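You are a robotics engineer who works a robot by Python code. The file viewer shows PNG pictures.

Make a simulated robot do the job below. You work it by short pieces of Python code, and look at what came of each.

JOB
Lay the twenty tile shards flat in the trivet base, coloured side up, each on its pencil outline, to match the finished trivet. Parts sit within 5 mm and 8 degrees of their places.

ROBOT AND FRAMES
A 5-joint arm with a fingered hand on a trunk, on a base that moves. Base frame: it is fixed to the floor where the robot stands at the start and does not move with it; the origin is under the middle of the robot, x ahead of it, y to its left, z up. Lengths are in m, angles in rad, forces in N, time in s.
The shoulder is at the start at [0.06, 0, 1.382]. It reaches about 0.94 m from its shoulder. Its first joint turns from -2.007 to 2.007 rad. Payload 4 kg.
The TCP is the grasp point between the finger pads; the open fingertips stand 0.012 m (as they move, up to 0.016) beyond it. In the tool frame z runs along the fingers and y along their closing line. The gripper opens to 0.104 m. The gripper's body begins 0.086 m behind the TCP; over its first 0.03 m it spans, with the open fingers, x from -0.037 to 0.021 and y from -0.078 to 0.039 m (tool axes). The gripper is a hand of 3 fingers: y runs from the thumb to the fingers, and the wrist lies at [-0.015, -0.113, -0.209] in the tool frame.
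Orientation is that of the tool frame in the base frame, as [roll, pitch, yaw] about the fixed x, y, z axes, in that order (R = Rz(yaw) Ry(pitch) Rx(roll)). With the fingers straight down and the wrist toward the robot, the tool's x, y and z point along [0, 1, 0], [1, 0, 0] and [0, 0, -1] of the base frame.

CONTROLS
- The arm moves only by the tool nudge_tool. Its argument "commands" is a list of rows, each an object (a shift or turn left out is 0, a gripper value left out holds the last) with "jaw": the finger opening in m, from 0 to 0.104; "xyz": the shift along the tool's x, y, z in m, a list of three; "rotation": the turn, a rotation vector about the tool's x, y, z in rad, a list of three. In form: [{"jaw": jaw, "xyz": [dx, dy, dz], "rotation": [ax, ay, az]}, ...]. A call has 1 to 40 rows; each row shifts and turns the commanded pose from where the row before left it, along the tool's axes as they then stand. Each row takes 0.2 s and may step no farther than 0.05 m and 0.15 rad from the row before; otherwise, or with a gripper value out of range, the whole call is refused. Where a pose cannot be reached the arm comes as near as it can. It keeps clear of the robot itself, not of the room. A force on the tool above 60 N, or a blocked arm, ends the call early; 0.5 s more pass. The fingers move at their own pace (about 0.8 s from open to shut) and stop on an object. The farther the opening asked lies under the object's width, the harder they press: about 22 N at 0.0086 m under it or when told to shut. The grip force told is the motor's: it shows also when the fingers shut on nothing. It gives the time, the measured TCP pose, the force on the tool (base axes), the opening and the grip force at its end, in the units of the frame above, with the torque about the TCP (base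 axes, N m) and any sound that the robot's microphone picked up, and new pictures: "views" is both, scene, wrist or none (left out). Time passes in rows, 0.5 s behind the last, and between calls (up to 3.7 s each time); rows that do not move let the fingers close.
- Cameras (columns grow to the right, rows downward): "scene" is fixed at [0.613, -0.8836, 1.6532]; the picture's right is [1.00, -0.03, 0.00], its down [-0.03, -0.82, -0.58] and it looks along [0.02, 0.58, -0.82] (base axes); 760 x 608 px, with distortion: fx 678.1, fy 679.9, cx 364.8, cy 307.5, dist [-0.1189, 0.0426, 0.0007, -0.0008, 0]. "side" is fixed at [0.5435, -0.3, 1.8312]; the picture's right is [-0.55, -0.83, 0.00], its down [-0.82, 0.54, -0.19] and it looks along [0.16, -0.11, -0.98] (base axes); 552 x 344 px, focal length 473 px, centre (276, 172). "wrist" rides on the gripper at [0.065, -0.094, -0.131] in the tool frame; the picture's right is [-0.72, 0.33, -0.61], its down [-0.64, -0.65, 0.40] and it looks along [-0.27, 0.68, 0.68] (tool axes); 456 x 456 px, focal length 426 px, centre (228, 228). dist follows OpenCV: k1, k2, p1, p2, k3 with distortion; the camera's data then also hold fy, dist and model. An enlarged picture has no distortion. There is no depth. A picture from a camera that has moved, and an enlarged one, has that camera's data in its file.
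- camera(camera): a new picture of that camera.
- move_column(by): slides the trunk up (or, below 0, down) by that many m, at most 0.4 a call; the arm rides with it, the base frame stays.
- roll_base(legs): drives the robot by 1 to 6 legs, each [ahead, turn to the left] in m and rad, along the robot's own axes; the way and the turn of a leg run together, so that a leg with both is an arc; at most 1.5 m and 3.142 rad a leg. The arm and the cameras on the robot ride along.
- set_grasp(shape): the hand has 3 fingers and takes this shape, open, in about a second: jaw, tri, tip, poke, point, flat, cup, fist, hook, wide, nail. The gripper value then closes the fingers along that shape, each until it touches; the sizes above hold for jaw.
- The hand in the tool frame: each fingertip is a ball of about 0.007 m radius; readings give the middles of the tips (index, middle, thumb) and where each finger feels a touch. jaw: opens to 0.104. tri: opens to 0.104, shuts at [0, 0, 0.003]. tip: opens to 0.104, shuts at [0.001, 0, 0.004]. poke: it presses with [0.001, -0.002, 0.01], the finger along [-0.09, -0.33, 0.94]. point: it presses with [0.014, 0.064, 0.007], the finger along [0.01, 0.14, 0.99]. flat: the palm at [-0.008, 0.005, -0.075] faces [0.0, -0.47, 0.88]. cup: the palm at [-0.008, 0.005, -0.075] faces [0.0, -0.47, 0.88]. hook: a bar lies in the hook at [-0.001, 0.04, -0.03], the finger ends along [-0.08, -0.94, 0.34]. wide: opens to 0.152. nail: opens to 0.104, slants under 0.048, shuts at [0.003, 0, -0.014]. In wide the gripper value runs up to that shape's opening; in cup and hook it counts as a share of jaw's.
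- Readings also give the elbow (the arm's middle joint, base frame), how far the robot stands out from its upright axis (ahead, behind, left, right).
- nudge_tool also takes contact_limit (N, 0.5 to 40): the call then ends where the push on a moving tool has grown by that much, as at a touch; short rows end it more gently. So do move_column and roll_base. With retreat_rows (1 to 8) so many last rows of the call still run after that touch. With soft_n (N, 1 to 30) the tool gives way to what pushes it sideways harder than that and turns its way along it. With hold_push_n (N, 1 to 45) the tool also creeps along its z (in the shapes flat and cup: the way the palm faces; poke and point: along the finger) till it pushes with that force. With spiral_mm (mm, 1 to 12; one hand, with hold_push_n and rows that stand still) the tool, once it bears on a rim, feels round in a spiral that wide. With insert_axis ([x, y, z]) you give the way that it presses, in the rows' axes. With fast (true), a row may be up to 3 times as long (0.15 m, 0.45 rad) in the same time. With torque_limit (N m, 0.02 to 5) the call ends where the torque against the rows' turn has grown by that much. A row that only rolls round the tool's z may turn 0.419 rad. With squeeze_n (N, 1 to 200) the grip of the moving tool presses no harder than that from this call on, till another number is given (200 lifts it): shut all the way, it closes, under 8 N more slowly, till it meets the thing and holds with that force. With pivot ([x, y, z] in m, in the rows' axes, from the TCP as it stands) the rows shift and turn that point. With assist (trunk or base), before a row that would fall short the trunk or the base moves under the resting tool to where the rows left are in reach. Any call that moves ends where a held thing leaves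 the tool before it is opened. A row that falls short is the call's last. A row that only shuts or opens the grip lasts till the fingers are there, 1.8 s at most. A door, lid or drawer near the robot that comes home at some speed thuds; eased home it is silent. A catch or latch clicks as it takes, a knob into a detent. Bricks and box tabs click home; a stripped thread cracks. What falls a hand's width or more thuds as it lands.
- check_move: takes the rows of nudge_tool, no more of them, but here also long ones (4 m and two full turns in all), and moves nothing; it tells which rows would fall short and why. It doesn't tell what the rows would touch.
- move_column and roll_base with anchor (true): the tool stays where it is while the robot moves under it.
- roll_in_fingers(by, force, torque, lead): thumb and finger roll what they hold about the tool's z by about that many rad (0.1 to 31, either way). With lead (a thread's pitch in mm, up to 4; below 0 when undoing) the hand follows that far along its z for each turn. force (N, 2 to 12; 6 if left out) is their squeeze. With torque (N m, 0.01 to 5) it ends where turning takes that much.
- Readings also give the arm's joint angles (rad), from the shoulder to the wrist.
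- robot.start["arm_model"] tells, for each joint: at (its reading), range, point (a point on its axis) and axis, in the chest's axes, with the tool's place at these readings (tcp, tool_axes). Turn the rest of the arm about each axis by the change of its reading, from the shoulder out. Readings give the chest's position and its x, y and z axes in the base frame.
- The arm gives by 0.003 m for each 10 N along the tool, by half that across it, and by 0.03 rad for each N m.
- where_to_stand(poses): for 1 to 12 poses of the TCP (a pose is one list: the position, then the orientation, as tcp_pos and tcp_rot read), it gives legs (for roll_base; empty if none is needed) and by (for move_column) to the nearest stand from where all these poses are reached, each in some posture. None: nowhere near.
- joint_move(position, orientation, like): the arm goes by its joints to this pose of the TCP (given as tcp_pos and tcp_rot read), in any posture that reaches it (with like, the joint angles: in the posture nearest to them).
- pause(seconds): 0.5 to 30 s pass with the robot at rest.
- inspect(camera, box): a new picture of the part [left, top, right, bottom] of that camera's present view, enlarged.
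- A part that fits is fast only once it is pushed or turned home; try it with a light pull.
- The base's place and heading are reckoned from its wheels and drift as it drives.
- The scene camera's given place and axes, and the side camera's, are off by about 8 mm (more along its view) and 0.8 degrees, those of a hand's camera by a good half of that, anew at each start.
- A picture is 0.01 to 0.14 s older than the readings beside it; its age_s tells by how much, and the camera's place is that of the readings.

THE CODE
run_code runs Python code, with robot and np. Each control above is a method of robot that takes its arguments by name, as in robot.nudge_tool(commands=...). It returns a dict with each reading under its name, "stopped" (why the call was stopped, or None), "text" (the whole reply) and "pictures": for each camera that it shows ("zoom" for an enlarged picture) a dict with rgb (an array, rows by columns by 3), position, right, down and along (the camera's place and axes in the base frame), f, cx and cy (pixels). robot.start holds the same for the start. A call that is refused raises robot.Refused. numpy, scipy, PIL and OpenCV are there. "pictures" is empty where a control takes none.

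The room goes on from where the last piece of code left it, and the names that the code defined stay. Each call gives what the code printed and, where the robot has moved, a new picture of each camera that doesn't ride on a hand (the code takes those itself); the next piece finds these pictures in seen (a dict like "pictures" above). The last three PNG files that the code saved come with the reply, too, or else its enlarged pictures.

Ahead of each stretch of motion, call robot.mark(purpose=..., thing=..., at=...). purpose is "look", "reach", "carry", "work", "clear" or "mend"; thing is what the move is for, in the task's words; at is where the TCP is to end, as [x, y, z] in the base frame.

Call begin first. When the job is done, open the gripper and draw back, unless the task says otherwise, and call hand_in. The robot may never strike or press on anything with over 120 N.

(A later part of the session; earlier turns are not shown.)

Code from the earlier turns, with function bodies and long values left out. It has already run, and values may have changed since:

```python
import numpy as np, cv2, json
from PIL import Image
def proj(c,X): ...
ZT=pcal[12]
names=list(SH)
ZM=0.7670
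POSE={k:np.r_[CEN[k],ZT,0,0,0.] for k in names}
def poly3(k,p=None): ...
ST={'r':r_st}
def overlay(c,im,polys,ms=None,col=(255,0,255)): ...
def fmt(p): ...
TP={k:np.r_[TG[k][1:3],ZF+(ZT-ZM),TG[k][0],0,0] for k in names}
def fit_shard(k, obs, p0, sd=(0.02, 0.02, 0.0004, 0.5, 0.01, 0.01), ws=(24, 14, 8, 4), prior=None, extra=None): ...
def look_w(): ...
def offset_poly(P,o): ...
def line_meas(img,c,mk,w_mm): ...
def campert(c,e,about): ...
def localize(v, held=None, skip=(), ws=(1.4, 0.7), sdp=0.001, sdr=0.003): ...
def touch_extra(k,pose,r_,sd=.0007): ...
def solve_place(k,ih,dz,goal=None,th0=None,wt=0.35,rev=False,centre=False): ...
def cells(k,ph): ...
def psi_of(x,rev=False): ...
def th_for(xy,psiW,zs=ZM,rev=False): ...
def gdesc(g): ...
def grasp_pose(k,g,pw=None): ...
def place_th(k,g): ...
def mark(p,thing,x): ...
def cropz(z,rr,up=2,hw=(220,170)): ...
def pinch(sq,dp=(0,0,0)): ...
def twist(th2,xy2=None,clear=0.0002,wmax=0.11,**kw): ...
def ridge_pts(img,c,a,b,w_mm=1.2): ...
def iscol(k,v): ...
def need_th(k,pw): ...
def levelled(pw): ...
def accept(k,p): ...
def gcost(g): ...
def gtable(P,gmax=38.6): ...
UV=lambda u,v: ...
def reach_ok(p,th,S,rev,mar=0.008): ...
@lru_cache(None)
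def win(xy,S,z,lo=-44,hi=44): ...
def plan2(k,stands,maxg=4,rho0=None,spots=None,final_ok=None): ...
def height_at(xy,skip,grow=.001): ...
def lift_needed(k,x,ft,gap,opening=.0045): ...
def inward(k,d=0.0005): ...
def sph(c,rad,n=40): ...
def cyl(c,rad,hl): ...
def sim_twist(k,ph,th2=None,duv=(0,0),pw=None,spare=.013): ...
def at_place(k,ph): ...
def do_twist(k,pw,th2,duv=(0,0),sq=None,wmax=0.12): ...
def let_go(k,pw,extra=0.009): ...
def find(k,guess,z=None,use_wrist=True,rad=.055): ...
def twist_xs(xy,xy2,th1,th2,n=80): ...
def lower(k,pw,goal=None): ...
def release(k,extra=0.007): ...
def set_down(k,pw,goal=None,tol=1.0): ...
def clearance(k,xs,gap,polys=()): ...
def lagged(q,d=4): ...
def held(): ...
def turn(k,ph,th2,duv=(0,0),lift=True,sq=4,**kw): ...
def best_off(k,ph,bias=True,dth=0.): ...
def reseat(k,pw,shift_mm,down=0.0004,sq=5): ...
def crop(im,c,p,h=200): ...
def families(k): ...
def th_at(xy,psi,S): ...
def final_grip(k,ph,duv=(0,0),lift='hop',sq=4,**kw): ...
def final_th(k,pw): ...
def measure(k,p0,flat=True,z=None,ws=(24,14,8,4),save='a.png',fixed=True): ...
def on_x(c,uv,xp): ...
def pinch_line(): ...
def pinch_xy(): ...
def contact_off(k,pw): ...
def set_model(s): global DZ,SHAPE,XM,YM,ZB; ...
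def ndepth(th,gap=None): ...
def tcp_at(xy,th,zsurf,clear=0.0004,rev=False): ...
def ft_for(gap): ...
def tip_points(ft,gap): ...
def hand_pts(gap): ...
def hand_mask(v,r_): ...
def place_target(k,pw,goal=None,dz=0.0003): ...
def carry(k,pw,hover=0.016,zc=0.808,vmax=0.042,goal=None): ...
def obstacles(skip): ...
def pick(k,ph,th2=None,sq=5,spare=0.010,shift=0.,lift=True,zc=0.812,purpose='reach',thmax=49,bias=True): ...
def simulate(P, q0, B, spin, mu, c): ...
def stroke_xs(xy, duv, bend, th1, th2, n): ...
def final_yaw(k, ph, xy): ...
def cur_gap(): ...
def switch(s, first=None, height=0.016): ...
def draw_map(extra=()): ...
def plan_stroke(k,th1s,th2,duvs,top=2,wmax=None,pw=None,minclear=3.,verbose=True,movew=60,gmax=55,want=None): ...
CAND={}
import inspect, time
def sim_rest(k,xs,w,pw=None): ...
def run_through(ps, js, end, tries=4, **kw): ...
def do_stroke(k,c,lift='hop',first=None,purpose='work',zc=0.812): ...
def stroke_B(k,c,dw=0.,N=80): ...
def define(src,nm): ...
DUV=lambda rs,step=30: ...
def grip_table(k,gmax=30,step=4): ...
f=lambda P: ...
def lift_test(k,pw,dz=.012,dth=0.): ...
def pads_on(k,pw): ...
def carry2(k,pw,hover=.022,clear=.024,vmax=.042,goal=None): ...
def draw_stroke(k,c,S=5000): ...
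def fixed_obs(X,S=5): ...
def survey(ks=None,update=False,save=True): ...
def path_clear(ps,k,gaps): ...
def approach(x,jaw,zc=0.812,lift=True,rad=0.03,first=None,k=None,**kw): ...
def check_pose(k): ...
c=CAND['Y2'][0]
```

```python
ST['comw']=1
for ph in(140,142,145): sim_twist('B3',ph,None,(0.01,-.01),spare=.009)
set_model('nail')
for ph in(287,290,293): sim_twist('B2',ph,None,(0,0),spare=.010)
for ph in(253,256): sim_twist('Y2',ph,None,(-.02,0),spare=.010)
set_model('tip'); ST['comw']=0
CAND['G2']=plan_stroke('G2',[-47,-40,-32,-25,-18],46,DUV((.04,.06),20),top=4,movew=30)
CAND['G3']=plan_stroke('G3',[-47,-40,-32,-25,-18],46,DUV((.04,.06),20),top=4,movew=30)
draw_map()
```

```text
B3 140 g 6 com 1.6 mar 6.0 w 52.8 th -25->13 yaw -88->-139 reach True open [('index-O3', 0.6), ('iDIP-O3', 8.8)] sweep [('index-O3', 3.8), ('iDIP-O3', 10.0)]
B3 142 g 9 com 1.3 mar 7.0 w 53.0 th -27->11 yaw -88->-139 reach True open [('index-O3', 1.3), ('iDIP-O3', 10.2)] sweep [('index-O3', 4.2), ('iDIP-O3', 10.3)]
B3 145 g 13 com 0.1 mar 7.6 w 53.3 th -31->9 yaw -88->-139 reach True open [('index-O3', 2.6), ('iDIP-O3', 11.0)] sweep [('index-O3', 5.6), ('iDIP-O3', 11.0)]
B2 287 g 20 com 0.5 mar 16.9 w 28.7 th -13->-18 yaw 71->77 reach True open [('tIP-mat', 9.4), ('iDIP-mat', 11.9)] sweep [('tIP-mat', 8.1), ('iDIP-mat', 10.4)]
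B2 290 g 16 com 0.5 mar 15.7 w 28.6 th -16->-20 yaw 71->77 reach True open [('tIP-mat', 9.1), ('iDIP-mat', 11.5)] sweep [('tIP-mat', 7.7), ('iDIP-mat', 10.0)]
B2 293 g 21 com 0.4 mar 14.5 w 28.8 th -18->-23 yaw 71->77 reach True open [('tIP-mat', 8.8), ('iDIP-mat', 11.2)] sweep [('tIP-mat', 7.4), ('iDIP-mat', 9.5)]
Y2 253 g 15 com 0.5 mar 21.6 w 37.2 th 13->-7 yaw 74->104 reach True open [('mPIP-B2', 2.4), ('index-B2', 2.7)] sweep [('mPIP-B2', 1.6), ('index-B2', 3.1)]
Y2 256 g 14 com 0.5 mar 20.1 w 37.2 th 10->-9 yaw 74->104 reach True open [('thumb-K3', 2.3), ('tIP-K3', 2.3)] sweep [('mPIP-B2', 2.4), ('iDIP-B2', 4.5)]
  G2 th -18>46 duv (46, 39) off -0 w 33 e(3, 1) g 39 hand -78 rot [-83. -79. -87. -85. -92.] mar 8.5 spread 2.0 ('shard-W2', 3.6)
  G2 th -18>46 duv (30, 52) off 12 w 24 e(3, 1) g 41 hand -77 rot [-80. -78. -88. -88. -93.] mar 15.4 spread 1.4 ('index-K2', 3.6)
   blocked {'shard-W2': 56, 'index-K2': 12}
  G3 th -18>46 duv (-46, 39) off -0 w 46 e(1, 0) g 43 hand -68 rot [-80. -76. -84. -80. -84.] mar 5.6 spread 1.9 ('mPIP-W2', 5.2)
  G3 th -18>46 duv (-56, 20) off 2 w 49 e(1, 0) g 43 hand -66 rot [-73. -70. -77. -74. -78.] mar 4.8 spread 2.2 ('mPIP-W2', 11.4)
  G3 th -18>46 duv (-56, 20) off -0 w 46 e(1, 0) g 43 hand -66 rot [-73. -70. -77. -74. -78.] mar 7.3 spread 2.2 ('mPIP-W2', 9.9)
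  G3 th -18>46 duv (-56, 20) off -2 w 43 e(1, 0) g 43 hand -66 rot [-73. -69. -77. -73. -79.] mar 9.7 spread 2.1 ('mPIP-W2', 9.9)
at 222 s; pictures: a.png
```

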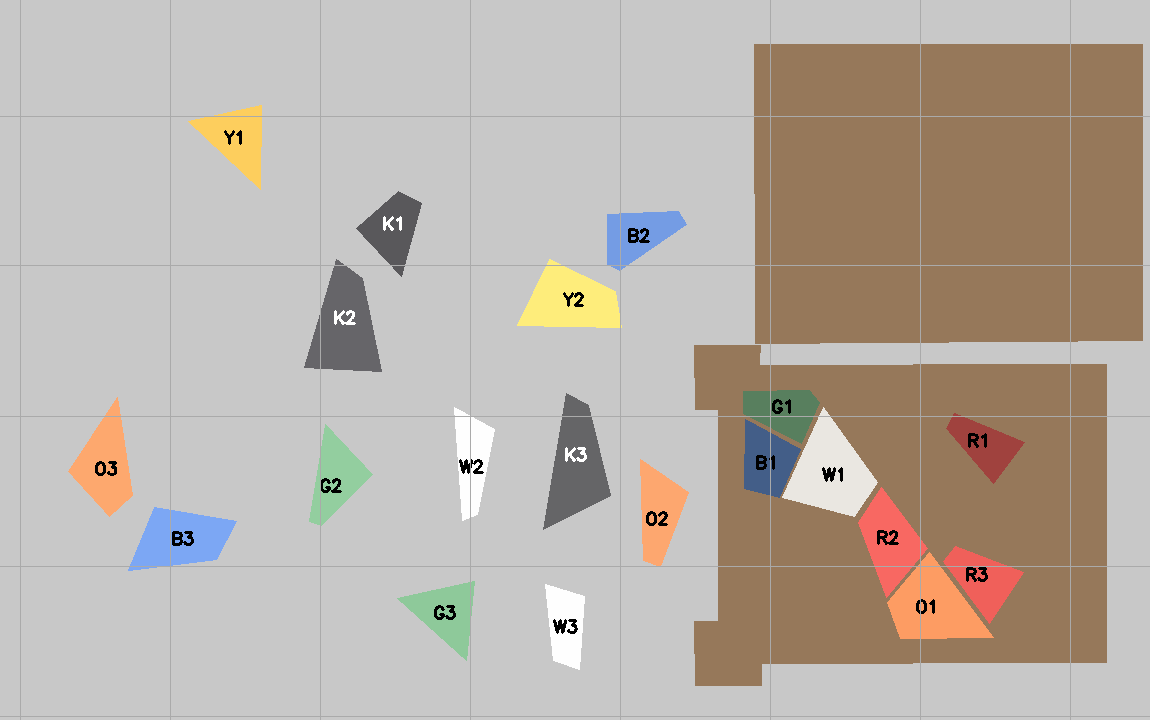

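```python
k='B3'; ST['comw']=1; p=pick(k,145,None,sq=5,lift='hop',first=cur_gap()+.006,spare=.009); ST['comw']=0
print(held(), contact_off(k,p), np.degrees(need_th(k,p)))
if held():
    p=do_twist(k,p,final_th(k,p)-np.radians(1),(0.015,-0.012)); print(held(), contact_off(k,p), np.degrees(need_th(k,p)), np.degrees(ST['th']))
```

```text
check B3 0.3 mm -0.2 deg [36, 42, 22, 41]
B3 g 13 com 0.2 mar 7.3 w 53.3 th -30.6 -> 9.1 ('index-O3', 2.7)
  way clear ('O3', np.float64(4.2))
t 225.9 n14 err [ 2.3 -2.7 -0.2] [-0.1 -0.2 -0.1] F [-0.1, 0.0, -0.2] w 0.0622 g 0.2 tips [[0.3, 37.9, 2.9], [0.2, -38.8, 2.8]]   
  loc: shift [-0.2  0.8  0.1] turn [-0.04 -0.01  0.03] lines 0 edges 37 med 0.66
t 227.0 n2 err [ 0.7  0.9 -0.3] [-0.1 -0.2 -0. ] F [0.8, 0.4, 1.2] w 0.0521 g 4.7 tips [[0.1, 32.6, 4.4], [-0.3, -32.9, 2.9]] touch [[1.3, 28.6, 5.6], None, [-0.4, -30.2, 7.0]]  
  loc: shift [0. 0. 0.] turn [0. 0. 0.] lines 0 edges 0 med 9.00
  hand by shard [-0.3  1.8  0.7]
  B3 xyz [ 0.7012 -0.1587  0.7758] yaw -88.5 tilt [0.2 0.1] | d [ 1.1  1.2 -0. ] -0.2 inl [21, 78, 21, 69] rms 0.54 cams [79, 73, 52] sd [0.1, 0.1, 0.1, 0.3, 0.2, 0.2]
True (-0.3725019487006507, 12.740494797380247) 9.078424032904959
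t 230.1 n14 err [-0.2 -0.1  0.6] [0.1 0.2 0. ] F [0.6, -1.4, 3.4] w 0.0500 g 5.0 tips [[1.0, 33.0, 3.7], [-1.3, -30.9, 2.7]] touch [[0.9, 28.4, 3.6], None, [-2.3, -28.8, 6.0]]  
  hand turned -53.3
  loc: shift [-1.   0.4  0.1] turn [-0.    0.03 -0.03] lines 0 edges 53 med 0.49
  B3 xyz [ 0.6868 -0.1729  0.7757] yaw -138.7 tilt [ 0.4 -0.2] | d [-1.5 -0.5 -0.1] 3.1 inl [25, 69, 8, 50] rms 0.71 cams [83, 53, 22] sd [0.2, 0.1, 0.1, 0.2, 0.4, 0.4]
True (-0.8664700523709882, 8.413727760273973) 11.457557842059186 10.468071330499825
at 230 s; pictures: scene, side, a.png
```

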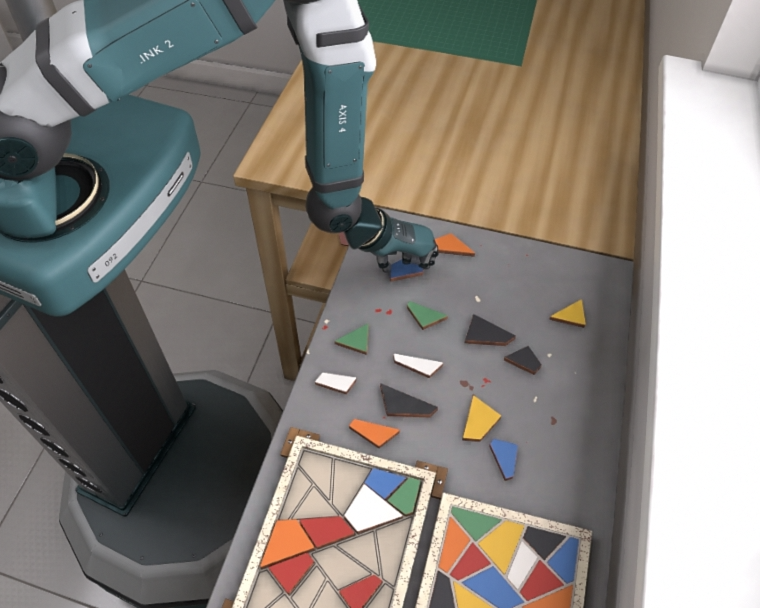

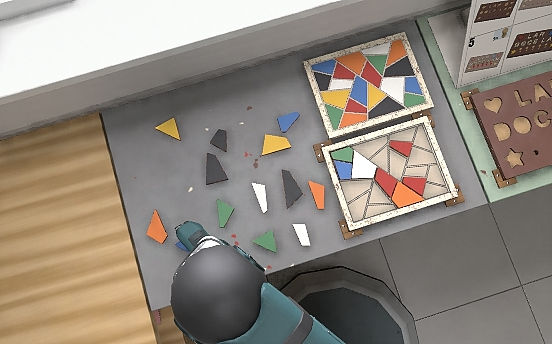

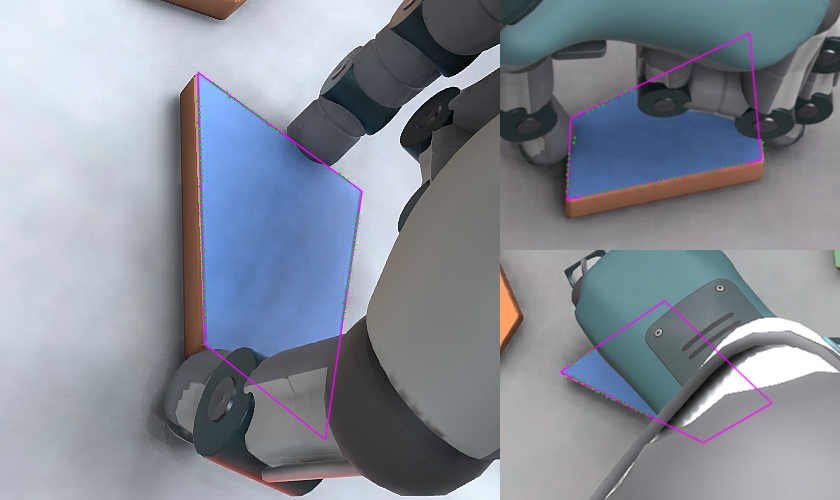

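```python
p=reseat(k,p,0.6,down=.0002,sq=5); pads_on(k,p); print(np.degrees(need_th(k,p)))
if held(): p1=lift_test(k,p,.018); pads_on(k,p1)
```

```text
t 232.0 n4 err [-1.7 -0.5  0.2] [0.  0.4 0.1] F [-0.5, -0.9, 4.9] w 0.0522 g 5.1 tips [[-0.1, 33.0, 3.4], [-1.1, -33.9, 3.2]] touch [[-1.4, 29.7, 5.6], None, [-4.9, -35.3, 9.6]]  {'mean force': [-0.04, -0.58, 4.11]}
  loc: shift [-2.1  0.2  0.1] turn [-0.06  0.05 -0.02] lines 0 edges 51 med 0.73
  B3 xyz [ 0.6842 -0.1725  0.7754] yaw -139.1 tilt [-0.1  0. ] | d [-2.7  0.4 -0.3] -0.4 inl [20, 72, 13, 50] rms 0.79 cams [84, 62, 22] sd [0.1, 0.1, 0.1, 0.2, 0.2, 0.2]
  contact off -1.2 mm, wedge 9
  balls in shard frame [[-24.8, 20.2, -0.1], [28.6, -20.1, -0.1]] dist to side [7.4 6.5]
  touches [[-21.7, 18.9, -2.5], [31.3, -19.0, -7.1]] [4.2 7.5]
  touch line off CoM -2.9
11.041206752833537
t 233.7 n6 err [ 0.2  2.1 -0.3] [ 0.  -0.1  0. ] F [0.0, 0.0, -0.3] w 0.0492 g 4.8 tips [[0.0, 30.6, 4.7], [0.5, -32.8, 3.6]] touch [[-0.6, 26.1, 3.7], None, [-0.3, -28.2, 3.1]]  
  loc: shift [0.  1.3 0.1] turn [0.04 0.01 0.01] lines 0 edges 51 med 0.42
  B3 xyz [ 0.686  -0.1716  0.7934] yaw -138.7 tilt [-0.3 -0.4] | d [ 1.8  0.9 -0.4] 0.3 inl [27, 70, 9, 52] rms 0.6 cams [81, 59, 21] sd [0.1, 0.1, 0.1, 0.2, 0.3, 0.4]
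  lowest over mat 17.4
  balls in shard frame [[-23.4, 18.6, -1.5], [26.3, -20.8, 0.1]] dist to side [5.3 5.3]
  touches [[-19.4, 16.4, -0.6], [23.2, -17.3, 0.4]] [0.8 0.7]
  touch line off CoM -1.0
at 234 s; pictures: scene, side, a.png
```

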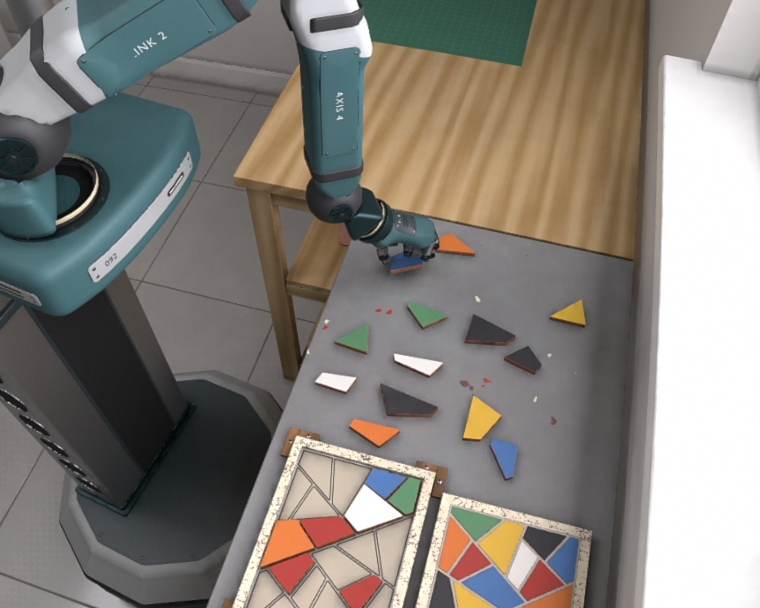

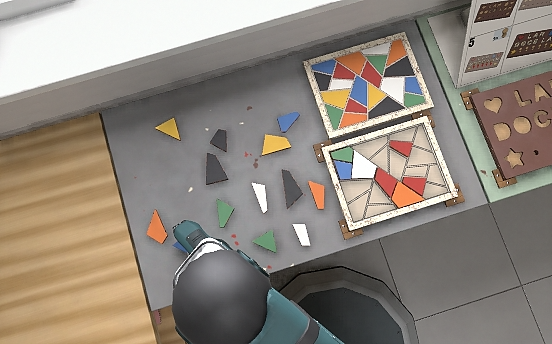

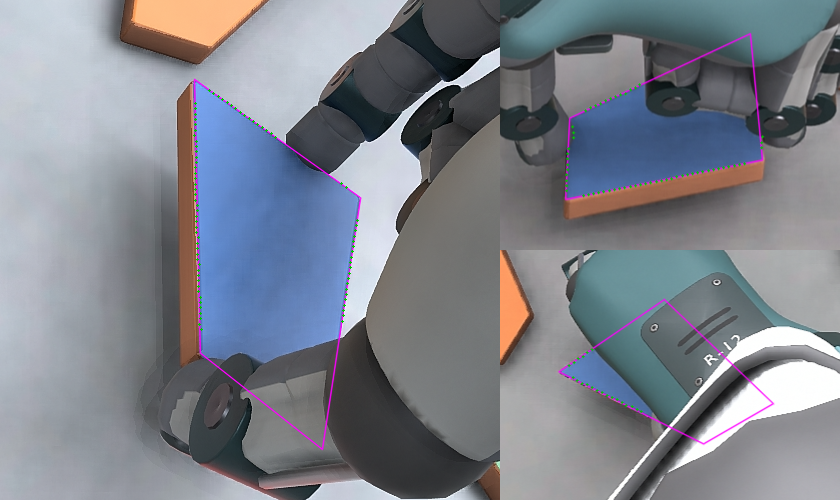

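```python
p3=carry2(k,p1,hover=.017,clear=.031,goal=TP[k].copy())
if p3 is not None: p4=lower(k,p3,TP[k].copy())
```

```text
swing 0.3, th 10.5 -> 11.3, z 0.7892 0.8028 0.7984
t 237.7 n18 err [-0.1 -0.6 -0. ] [-0.1 -0.1 -0.1] F [-0.4, -0.3, 0.3] w 0.0486 g 4.5 tips [[0.0, 30.6, 4.7], [-2.8, -32.8, 2.8]] touch [[0.1, 26.1, 3.9], None, [-3.1, -26.9, 3.0]]  
  loc: shift [-0.6 -1.4 -0.1] turn [-0.14 -0.03 -0.04] lines 158 edges 88 med 0.31
  B3 xyz [ 0.5763 -0.6598  0.8029] yaw 156.2 tilt [-0.7  0.9] | d [-1.8 -1.8  0.3] 1.2 inl [50, 97, 2, 24] rms 0.53 cams [82, 47, 50] sd [0.1, 0.1, 0.2, 0.3, 0.5, 0.4]
  lowest over floor 16.8
  balls in shard frame [[-23.1, 19.2, -1.9], [28.0, -18.6, -0.6]] dist to side [5.4 4.9]
  touches [[-19.6, 16.4, -1.1], [23.6, -14.7, -0.9]] [ 0.9 -1. ]
  touch line off CoM -2.0
  swing 1.1 deg, th 11.3 -> 12.4, shift [ 1.8  1.8 -6.1] tips need [ 9.4 10. ] bottom over floor at release 11.2 mm
t 238.6 n3 err [ 0.4 -0.8  1.1] [-0.1  0.2  0.2] F [0.1, -0.5, -0.3] w 0.0486 g 4.7 tips [[0.0, 30.6, 4.7], [-2.8, -32.8, 2.8]] touch [[0.0, 25.9, 4.4], None, [-2.9, -27.5, 3.5]]  
  loc: shift [-0.6 -1.2 -0.3] turn [-0.17  0.11  0.18] lines 159 edges 92 med 0.30
  B3 xyz [ 0.5781 -0.6579  0.7961] yaw 155.5 tilt [-1.2 -0.5] | d [-0.1  0.1 -0.7] 0.5 inl [51, 100, 2, 24] rms 0.39 cams [83, 50, 50] sd [0.1, 0.1, 0.2, 0.2, 0.5, 0.4]
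  held: off goal [-0.1  0.1  0.5] lowest 9.9
at 239 s; pictures: scene, side, a.png
```

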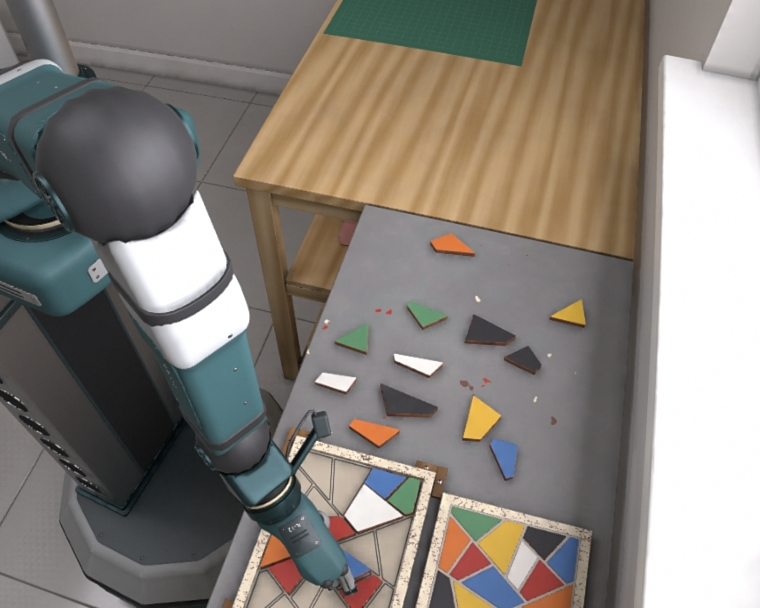

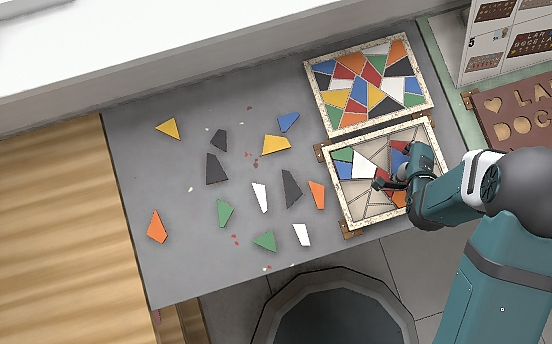

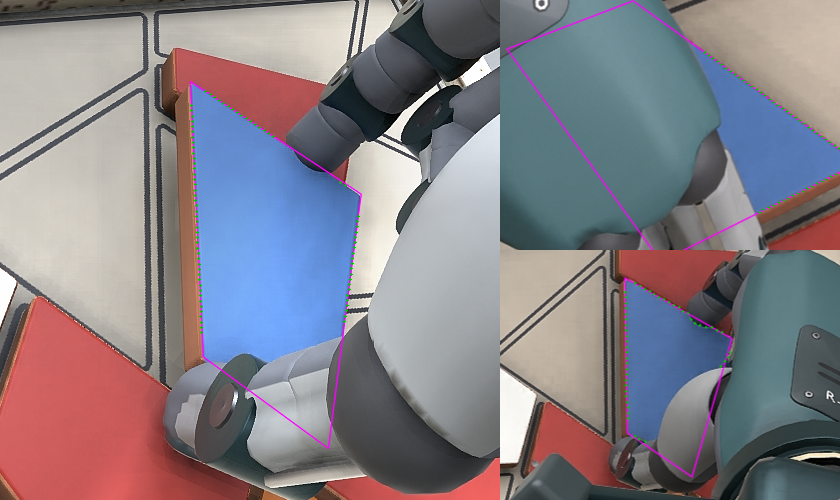

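```python
p=release(k)
if p is not None: accept(k,p)
```

```text
t 239.9 n1 err [ 0.3 -0.7  1.3] [-0.   0.1  0.3] F [0.2, -0.2, 0.0] w 0.0590 g 0.1 tips [[-0.2, 35.3, 4.7], [0.0, -37.6, 3.3]]   {'mean force': [0.0, -0.02, -0.33]}
  loc: shift [-0.7 -1.1  0. ] turn [-0.16  0.11  0.21] lines 142 edges 99 med 0.32
  B3 xyz [ 0.5776 -0.6581  0.7857] yaw 155.7 tilt [-0.5  0.5] | d [-0.6 -0.1  0.1] 0.7 inl [67, 95, 3, 20] rms 0.4 cams [92, 46, 49] sd [0.1, 0.1, 0.2, 0.2, 0.4, 0.5]
  released: off [-0.6 -0.1  0.1] 0.7 deg
  loc: shift [-0.7 -1.1  0. ] turn [-0.16  0.11  0.21] lines 142 edges 99 med 0.31
  B3 xyz [ 0.5776 -0.6582  0.7856] yaw 155.7 tilt [-0.1  0.1] | d [ 0. -0.  0.] 0.0 inl [67, 95, 3, 20] rms 0.49 cams [92, 46, 49] sd [0.1, 0.1, 0.1, 0.2, 0.2, 0.2]
B3 placed, off [-0.6 -0.2] mm 0.7 deg 8
at 240 s; pictures: scene, side, a.png
```

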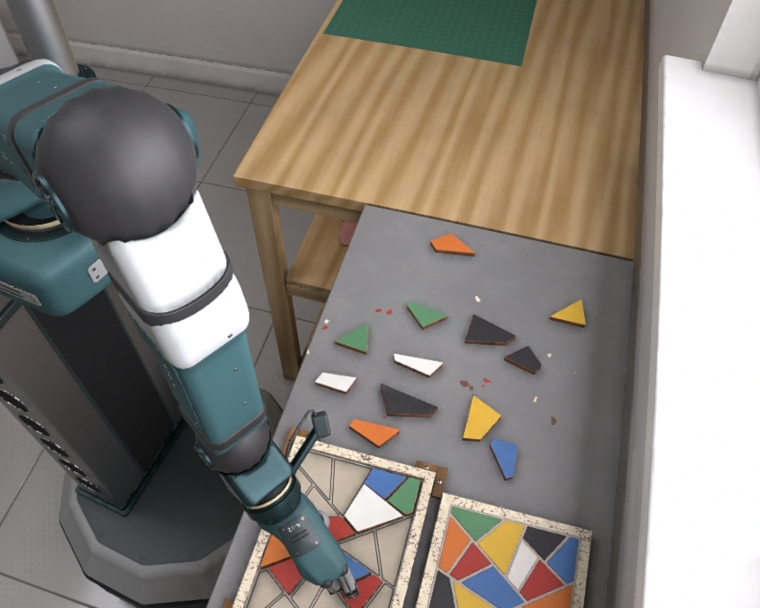

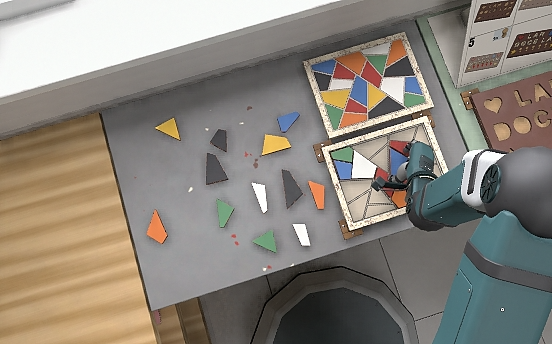

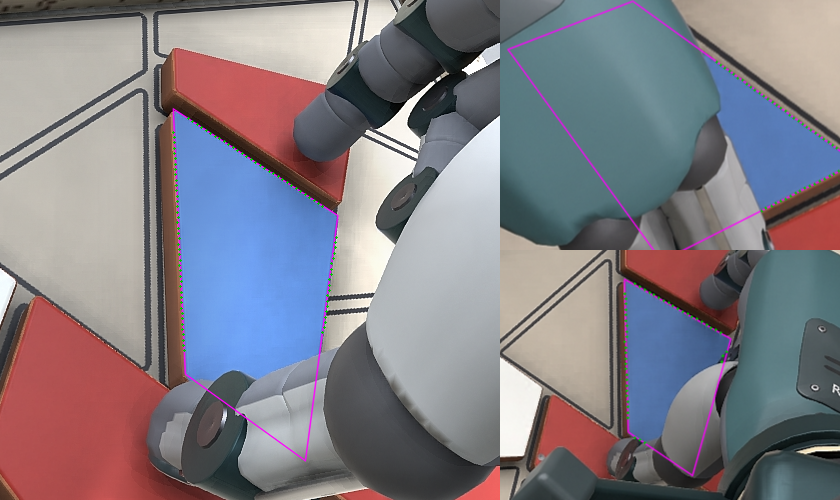

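```python
CAND['K1']=[]
for t2 in(-46,-36):
    CAND['K1']+=plan_stroke('K1',[25,20,15,10,5],t2,DUV((.035,.05,.065),15),top=4,want=60,movew=30)
ST['comw']=1
for c in CAND['K1']: sim_twist('K1',233,None,(0,0),pw=c['poses'][-1],spare=.010)
ST['comw']=0
```

```text
K1 th 10>-46 duv (46, 46) off 10 w 34 e(2, 3) g 47 hand 56 rot [59. 55. 62. 59. 66.] mar 5.6 spread 1.8 ('thumb-K2', 3.8)
  K1 th 10>-46 duv (56, 32) off 10 w 34 e(2, 3) g 47 hand 56 rot [55. 51. 58. 56. 62.] mar 6.9 spread 1.9 ('thumb-K2', 3.8)
  K1 th 10>-46 duv (56, 32) off 8 w 38 e(2, 3) g 47 hand 56 rot [55. 52. 58. 57. 62.] mar 4.0 spread 2.2 ('thumb-K2', 5.1)
  K1 th 10>-46 duv (35, 35) off 10 w 34 e(2, 3) g 47 hand 57 rot [57. 52. 62. 55. 66.] mar 6.0 spread 2.7 ('thumb-K2', 3.8)
   blocked {'thumb-K2': 4, 'shard-K2': 2}
  K1 th 10>-36 duv (46, 46) off 10 w 34 e(2, 3) g 47 hand 50 rot [54. 50. 57. 56. 60.] mar 5.2 spread 1.6 ('thumb-K2', 3.8)
  K1 th 10>-36 duv (56, 32) off 10 w 34 e(2, 3) g 47 hand 49 rot [50. 46. 53. 53. 57.] mar 6.3 spread 1.8 ('thumb-K2', 3.8)
  K1 th 10>-36 duv (35, 35) off 10 w 34 e(2, 3) g 47 hand 51 rot [53. 48. 57. 51. 61.] mar 5.6 spread 2.2 ('thumb-K2', 3.8)
  K1 th 10>-36 duv (43, 25) off 10 w 34 e(2, 3) g 47 hand 51 rot [49. 44. 53. 50. 58.] mar 6.7 spread 2.2 ('thumb-K2', 3.8)
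   blocked {'thumb-K2': 7, 'shard-K2': 4}
K1 233 g 12 com 0.7 mar 6.7 w 42.1 th -10->-15 yaw 133->139 reach True open [('iDIP-mat', 19.0), ('tIP-mat', 22.3)] sweep [('iDIP-mat', 17.4), ('tIP-mat', 20.8)]
K1 233 g 12 com 0.7 mar 6.7 w 42.1 th -8->-15 yaw 129->138 reach True open [('iDIP-mat', 19.4), ('tIP-mat', 22.6)] sweep [('iDIP-mat', 17.4), ('tIP-mat', 20.8)]
K1 233 g 12 com 0.7 mar 6.7 w 42.1 th -8->-15 yaw 130->138 reach True open [('iDIP-mat', 19.3), ('tIP-mat', 22.6)] sweep [('iDIP-mat', 17.4), ('tIP-mat', 20.8)]
K1 233 g 12 com 0.7 mar 6.7 w 42.1 th -8->-15 yaw 132->140 reach True open [('iDIP-mat', 19.3), ('tIP-mat', 22.6)] sweep [('iDIP-mat', 17.4), ('tIP-mat', 20.8)]
K1 233 g 12 com 0.7 mar 6.7 w 42.1 th -7->-15 yaw 128->139 reach True open [('iDIP-mat', 19.5), ('tIP-mat', 22.8)] sweep [('iDIP-mat', 17.4), ('tIP-mat', 20.8)]
K1 233 g 12 com 0.7 mar 6.7 w 42.1 th -5->-15 yaw 125->138 reach True open [('iDIP-mat', 19.9), ('tIP-mat', 23.0)] sweep [('iDIP-mat', 17.4), ('tIP-mat', 20.8)]
K1 233 g 12 com 0.7 mar 6.7 w 42.1 th -5->-15 yaw 127->140 reach True open [('iDIP-mat', 19.8), ('tIP-mat', 23.0)] sweep [('iDIP-mat', 17.4), ('tIP-mat', 20.8)]
K1 233 g 12 com 0.7 mar 6.7 w 42.1 th -3->-15 yaw 124->139 reach True open [('iDIP-mat', 20.1), ('tIP-mat', 23.2)] sweep [('iDIP-mat', 17.4), ('tIP-mat', 20.8)]
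at 240 s; pictures: none, as the robot has not moved
```

```python
k='K1'; p=do_stroke('K1',CAND['K1'][1],lift=True,zc=.815)
```

```text
check K1 0.1 mm 0.5 deg [43, 12, 30, 35]
  way clear ('K2', np.float64(4.3))
t 243.4 n16 err [1.5 0.4 1.1] [ 0.2  0.1 -0.1] F [0.0, -1.1, -0.1] w 0.0432 g 0.1 tips [[-0.1, 28.8, 3.6], [-0.6, -29.6, 3.5]]   
  loc: shift [ 1.5  0.2 -0.1] turn [ 0.02 -0.04 -0.07] lines 0 edges 97 med 0.75
t 247.7 n16 err [ 0.3  0.7 -0. ] [ 0.  -0.1 -0. ] F [0.8, 0.8, 0.0] w 0.0349 g 0.1 tips [[-0.5, 24.4, 4.2], [-0.5, -26.2, 3.8]]   
  loc: shift [0.1 0.7 0.1] turn [-0.02  0.06 -0.05] lines 0 edges 41 med 0.41
 found K1 xyz [ 0.8839 -0.4162  0.776 ] yaw 36.6 tilt [ 0. -0.] {'n': 78, 'inl': [10, 0, 13, 31], 'rms': 0.97, 'sd': [0.4, 0.2, 0.1, 0.8, 0.2, 0.2]} 9202
at 248 s; pictures: scene, side, a.png
```

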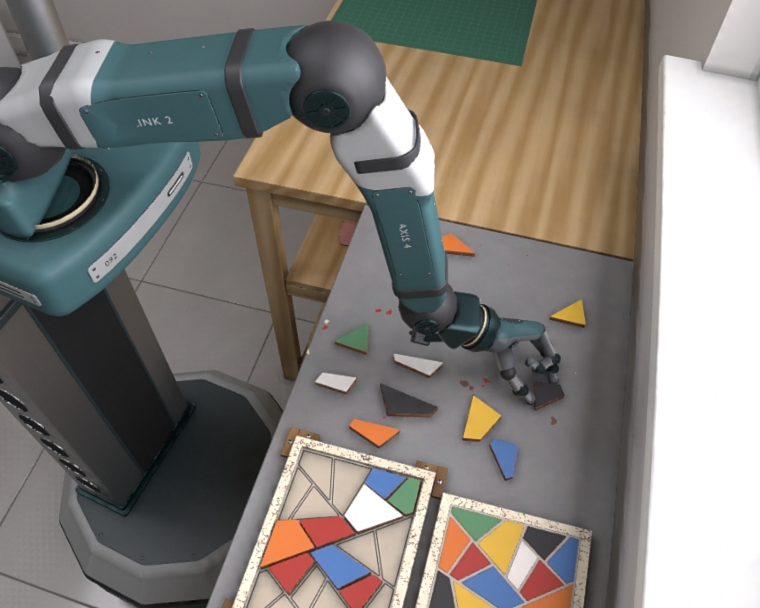

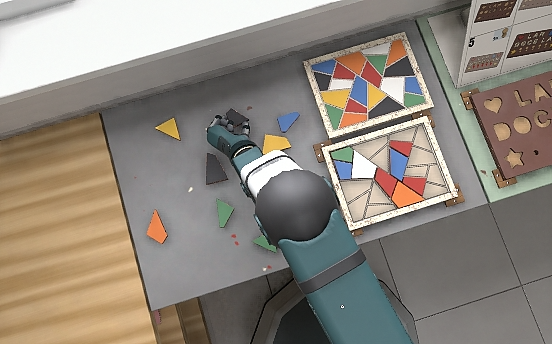

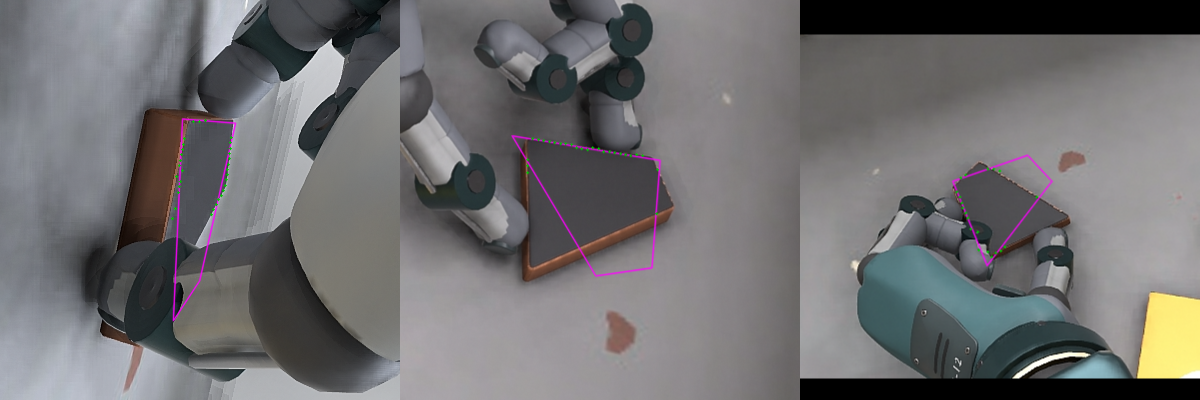

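```python
def find2(k,guess,use_wrist=True,dys=(0,-8,8,-16,16),rad=.005):
    obs=[]
    if use_wrist: v=look_w(); localize(v,None,skip=(k,)); obs.append((v['c2'],v['rgb'],v['mk'])); ST['v']=v
    obs+=fixed_obs(np.r_[guess[:2],ZT]); best=None
    for dy in dys:
        for dx in [(0,0)]+[(rad*np.cos(a),rad*np.sin(a)) for a in np.arange(4)*np.pi/2]:
            p0=np.r_[guess[:2]+dx,ZT,guess[3]+np.radians(dy),0,0]
            try: p,ms,inf=fit_shard(k,obs,p0,sd=(.02,.02,.0003,.5,.004,.004),ws=(20,12,6,4))
            except Exception: continue
            if best is None or sum(inf['inl'])>sum(best[2]['inl']): best=(p,ms,inf)
        if best and min(best[2]['inl'])>8 and sum(best[2]['inl'])>120: break
    p,ms,inf=best; print(' found',k,fmt(p),inf)
    def crop(im,c):
        uv=proj(c,p[:3])[0]; return cv2.warpAffine(im,np.array([[1,0,200-uv[0]],[0,1,200-uv[1]]]),(400,400))
    Image.fromarray(np.hstack([crop(overlay(c,im,[poly3(k,p)],[m]),c) for (c,im,_),m in zip(obs,ms)])).save('a.png')
    p[2]=ZT; p[4:]=0; return p
POSE['K1']=find2('K1',CAND['K1'][1]['poses'][-1]); print(fmt(CAND['K1'][1]['poses'][-1]))
ST['comw']=1
for ph in(232,234): sim_twist('K1',ph,None,(0,0),spare=.010)
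ST['comw']=0
```

```text
loc: shift [0.1 0.7 0.1] turn [-0.02  0.06 -0.05] lines 0 edges 41 med 0.40
 found K1 xyz [ 0.8802 -0.4144  0.776 ] yaw 130.3 tilt [-0. -0.] {'n': 149, 'inl': [45, 22, 30, 39], 'rms': 0.69, 'sd': [0.1, 0.1, 0.1, 0.4, 0.2, 0.2]}
xyz [ 0.8804 -0.4158  0.7758] yaw 129.2 tilt [0. 0.]
K1 232 g 11 com 1.2 mar 6.6 w 42.0 th -8->-14 yaw 130->138 reach True open [('iDIP-mat', 19.4), ('tIP-mat', 22.7)] sweep [('iDIP-mat', 17.6), ('tIP-mat', 21.0)]
K1 234 g 13 com 0.1 mar 6.7 w 42.3 th -9->-16 yaw 130->138 reach True open [('iDIP-mat', 19.2), ('tIP-mat', 22.4)] sweep [('iDIP-mat', 17.3), ('tIP-mat', 20.7)]
at 248 s; pictures: a.png
```

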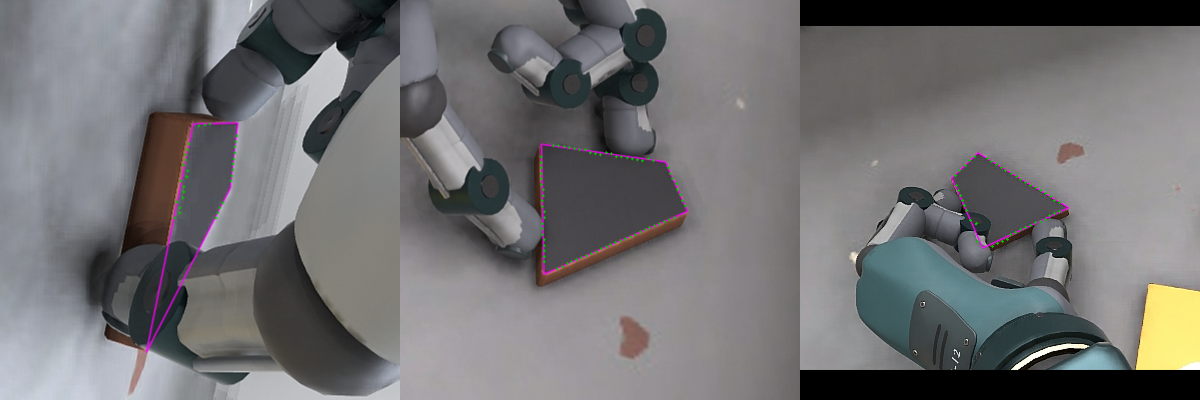

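```python
define(inspect.getsource(do_stroke).replace("POSE[k]=find(k,","POSE[k]=find2(k,"),'do_stroke')
k='K1'; ST['comw']=1; p=pick(k,233,None,sq=5,lift='hop',first=cur_gap()+.005,bias=False); ST['comw']=0
print(held(), contact_off(k,p), np.degrees(need_th(k,p)), np.degrees(ST['th'])); pads_on(k,p)
```

```text
check K1 0.0 mm -0.2 deg [41, 13, 30, 30]
K1 g 12 com 1.0 mar 7.0 w 42.0 th -8.6 -> -14.7 ('iDIP-mat', 19.7)
  way clear ('Y2', np.float64(34.4))
t 250.9 n13 err [ 0.3  1.  -1.2] [ 0.2  0.2 -0. ] F [-0.6, -0.2, 1.1] w 0.0505 g 0.1 tips [[-0.2, 33.0, 4.0], [-0.6, -33.2, 2.6]] touch [[3.3, 36.1, 11.6], None, None]  
  loc: shift [ 0.3  0.4 -0.5] turn [ 0.02  0.01 -0.  ] lines 0 edges 26 med 0.50
t 251.7 n2 err [ 0.7  1.6 -0.1] [ 0.2  0.1 -0. ] F [0.0, 1.3, 4.1] w 0.0384 g 2.3 tips [[-0.3, 27.2, 4.0], [-1.3, -27.3, 3.8]] touch [[0.6, 26.4, 8.9], None, [1.2, -26.2, 9.3]]  
  loc: shift [0. 0. 0.] turn [0. 0. 0.] lines 0 edges 0 med 9.00
  hand by shard [1.  0.4 0.8]
  K1 xyz [ 0.8819 -0.4148  0.7766] yaw 130.0 tilt [0.1 0. ] | d [ 1.7 -0.5  0.8] -0.3 inl [46, 4, 22, 18] rms 0.71 cams [42, 78, 12] sd [0.1, 0.1, 0.1, 0.3, 0.2, 0.2]
True (1.2799911505838713, 12.414967352702307) -14.903833941119244 -8.596854514838524
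  balls in shard frame [[-16.5, -26.4, -0.2], [15.3, 17.9, 0.1]] dist to side [6.7 5.8]
  touches [[-15.9, -25.9, -5.2], [16.0, 16.1, -5.7]] [5.9 5. ]
  touch line off CoM 3.1
at 252 s; pictures: scene, side, a.png
```

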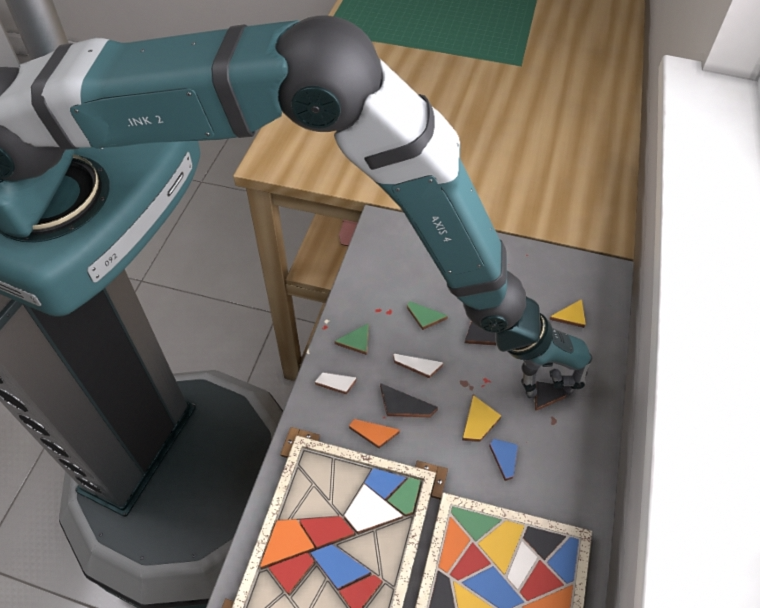

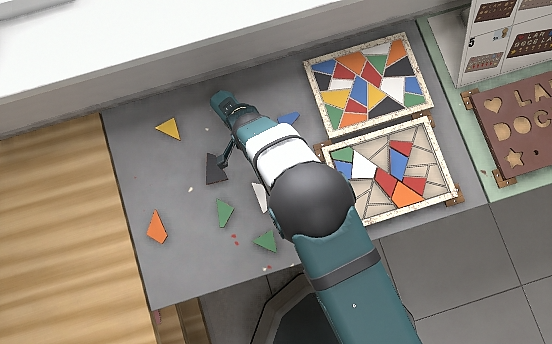

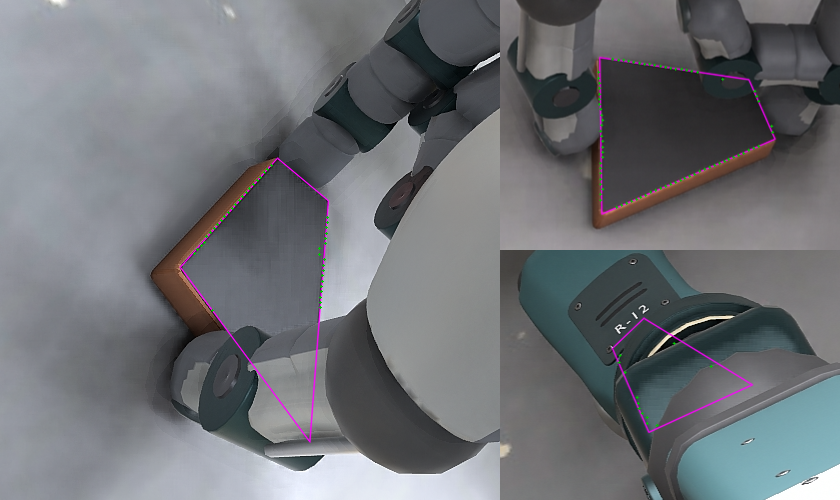

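```python
p=do_twist(k,p,need_th(k,p)+np.radians(.5),(0,0)); print(held(), contact_off(k,p), np.degrees(need_th(k,p)), np.degrees(ST['th']))
if held(): p1=lift_test(k,p,.018); pads_on(k,p1)
```

```text
t 253.2 n5 err [1.1 0.7 0.4] [ 0.  -0.2 -0. ] F [-0.3, -0.4, 3.1] w 0.0366 g 4.0 tips [[-0.4, 26.0, 4.0], [-0.9, -26.6, 2.3]] touch [[1.1, 23.6, 6.8], None, [-1.6, -23.0, 6.2]]  
  hand turned 7.6
  loc: shift [0. 0. 0.] turn [0. 0. 0.] lines 0 edges 0 med 9.00
  hand by shard [ 1.   0.9 -1.1]
  K1 xyz [ 0.8824 -0.4153  0.7747] yaw 137.5 tilt [-1.2  0.2] | d [ 0.2 -0.4 -1.9] -0.1 inl [47, 4, 43, 24] rms 0.63 cams [45, 77, 25] sd [0.1, 0.1, 0.1, 0.3, 0.4, 0.5]
True (2.11952753249202, 12.534159376792664) -14.964564924062719 -14.403833941119244
t 254.8 n6 err [-0.6  0.4 -0. ] [-0.  -0.1 -0. ] F [-0.8, -0.4, -0.4] w 0.0381 g 3.4 tips [[-0.4, 26.0, 4.0], [-0.1, -27.1, 2.6]] touch [[-0.7, 20.6, 4.9], None, [-1.0, -20.7, 4.6]]  
  loc: shift [-0.1  1.5  0.3] turn [0.03 0.   0.05] lines 0 edges 17 med 0.46
  hand by shard [ 0.2  2.  -0.4]
  K1 xyz [ 0.8815 -0.414   0.7936] yaw 137.0 tilt [-3.4 -0.5] | d [-0.9  1.3 -0.2] -0.6 inl [47, 8, 47, 23] rms 0.57 cams [47, 82, 14] sd [0.1, 0.1, 0.1, 0.3, 0.4, 0.4]
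  lowest over mat 16.6
  balls in shard frame [[-15.1, -25.9, 0.1], [16.6, 16.8, 1.3]] dist to side [5.6 6. ]
  touches [[-12.3, -21.3, -0.7], [11.8, 12.3, -0.5]] [ 0.2 -0.6]
  touch line off CoM 2.5
at 255 s; pictures: scene, side, a.png
```

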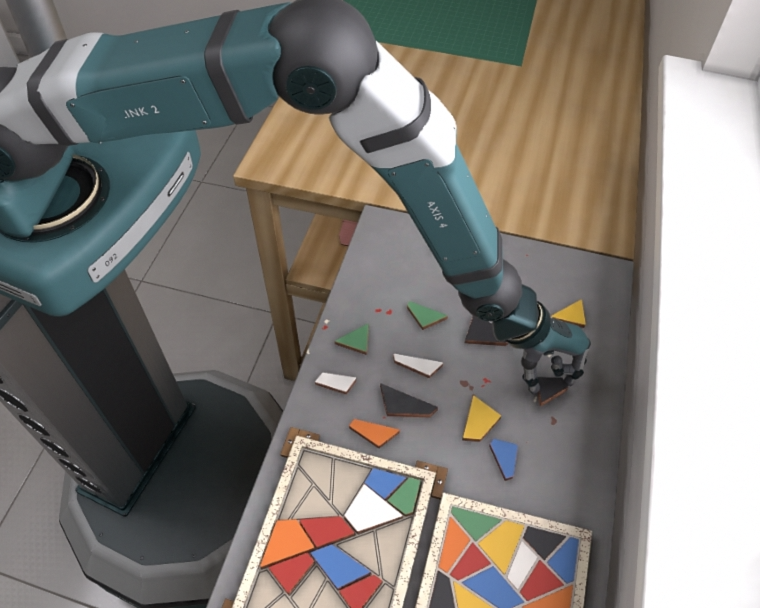

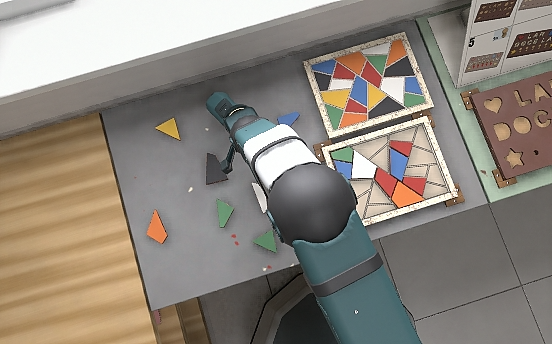

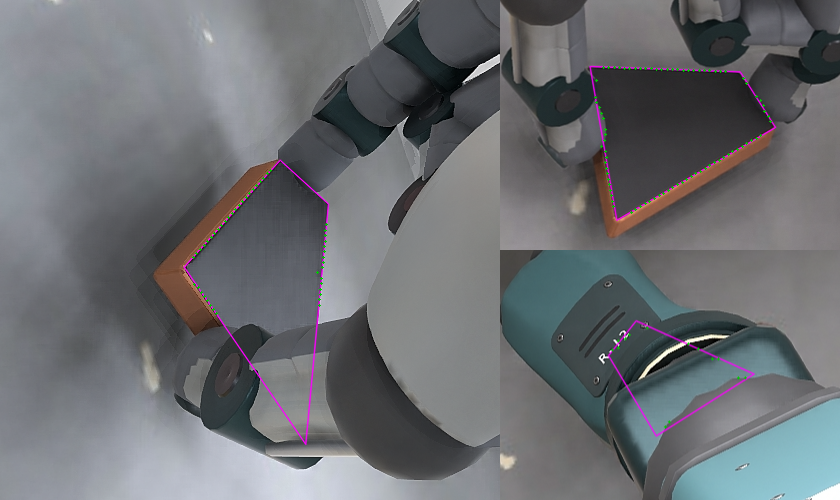

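```python
print([(j,round((z-ZM)*1e3,1)) for j,B,z in obstacles(k) if j not in names])
p3=carry2(k,p1,hover=.015,clear=.031,goal=inward(k,.0005))
if p3 is not None: p4=lower(k,p3,inward(k,.0005))
```

```text
[('fin', 16.3), ('base', 16.3), ('cleat', 9.0), ('cleat', 9.0)]
  swing 3.4, th -14.4 -> -15.5, z 0.7903 0.8047 0.7974
t 258.6 n17 err [ 0.5 -0.  -1.6] [-0.1 -0.2 -0. ] F [-0.6, -0.3, 0.6] w 0.0381 g 3.4 tips [[-0.4, 26.0, 4.0], [-0.1, -27.1, 2.6]] touch [[-1.4, 20.9, 3.9], None, [-1.2, -21.5, 3.5]]  
  loc: shift [-0.3 -0.  -1.3] turn [-0.11 -0.04 -0.07] lines 231 edges 192 med 0.39
  K1 xyz [ 0.507  -0.7171  0.7993] yaw 90.1 tilt [-4.   2.7] | d [-2.1 -2.  -1.3] 0.3 inl [20, 0, 23, 13] rms 0.58 cams [46, 13, 12] sd [0.2, 0.3, 0.3, 0.8, 0.4, 1.7]
  lowest over floor 12.0
  balls in shard frame [[-14.6, -26.0, 0.6], [17.4, 16.5, 2.0]] dist to side [5.4 6.4]
  touches [[-12.3, -21.3, 0.9], [13.1, 12.7, 1.3]] [0.2 0.6]
  touch line off CoM 2.9
  swing 4.8 deg, th -15.5 -> -15.0, shift [ 1.9  1.9 -9.1] tips need [ 4.4 -0. ] bottom over floor at release 4.3 mm
t 259.7 n4 err [-1.   0.9 -1.5] [-0.   0.1  0.2] F [0.2, -0.1, 0.5] w 0.0381 g 3.2 tips [[-0.4, 26.0, 4.0], [-0.1, -27.1, 2.6]] touch [[-1.1, 21.1, 3.9], None, [-1.2, -21.1, 4.3]]  
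  loc: shift [-0.9  0.8 -1.1] turn [-0.07  0.19  0.22] lines 203 edges 207 med 0.39
  K1 xyz [ 0.5083 -0.7143  0.7904] yaw 90.0 tilt [-3.5  3.1] | d [-0.7  0.9  0.2] 0.2 inl [18, 0, 23, 15] rms 0.47 cams [46, 16, 11] sd [0.2, 0.4, 0.4, 0.8, 0.4, 1.9]
  held: off goal [-0.7  0.9  0.2] lowest 3.3
at 260 s; pictures: scene, side, a.png
```

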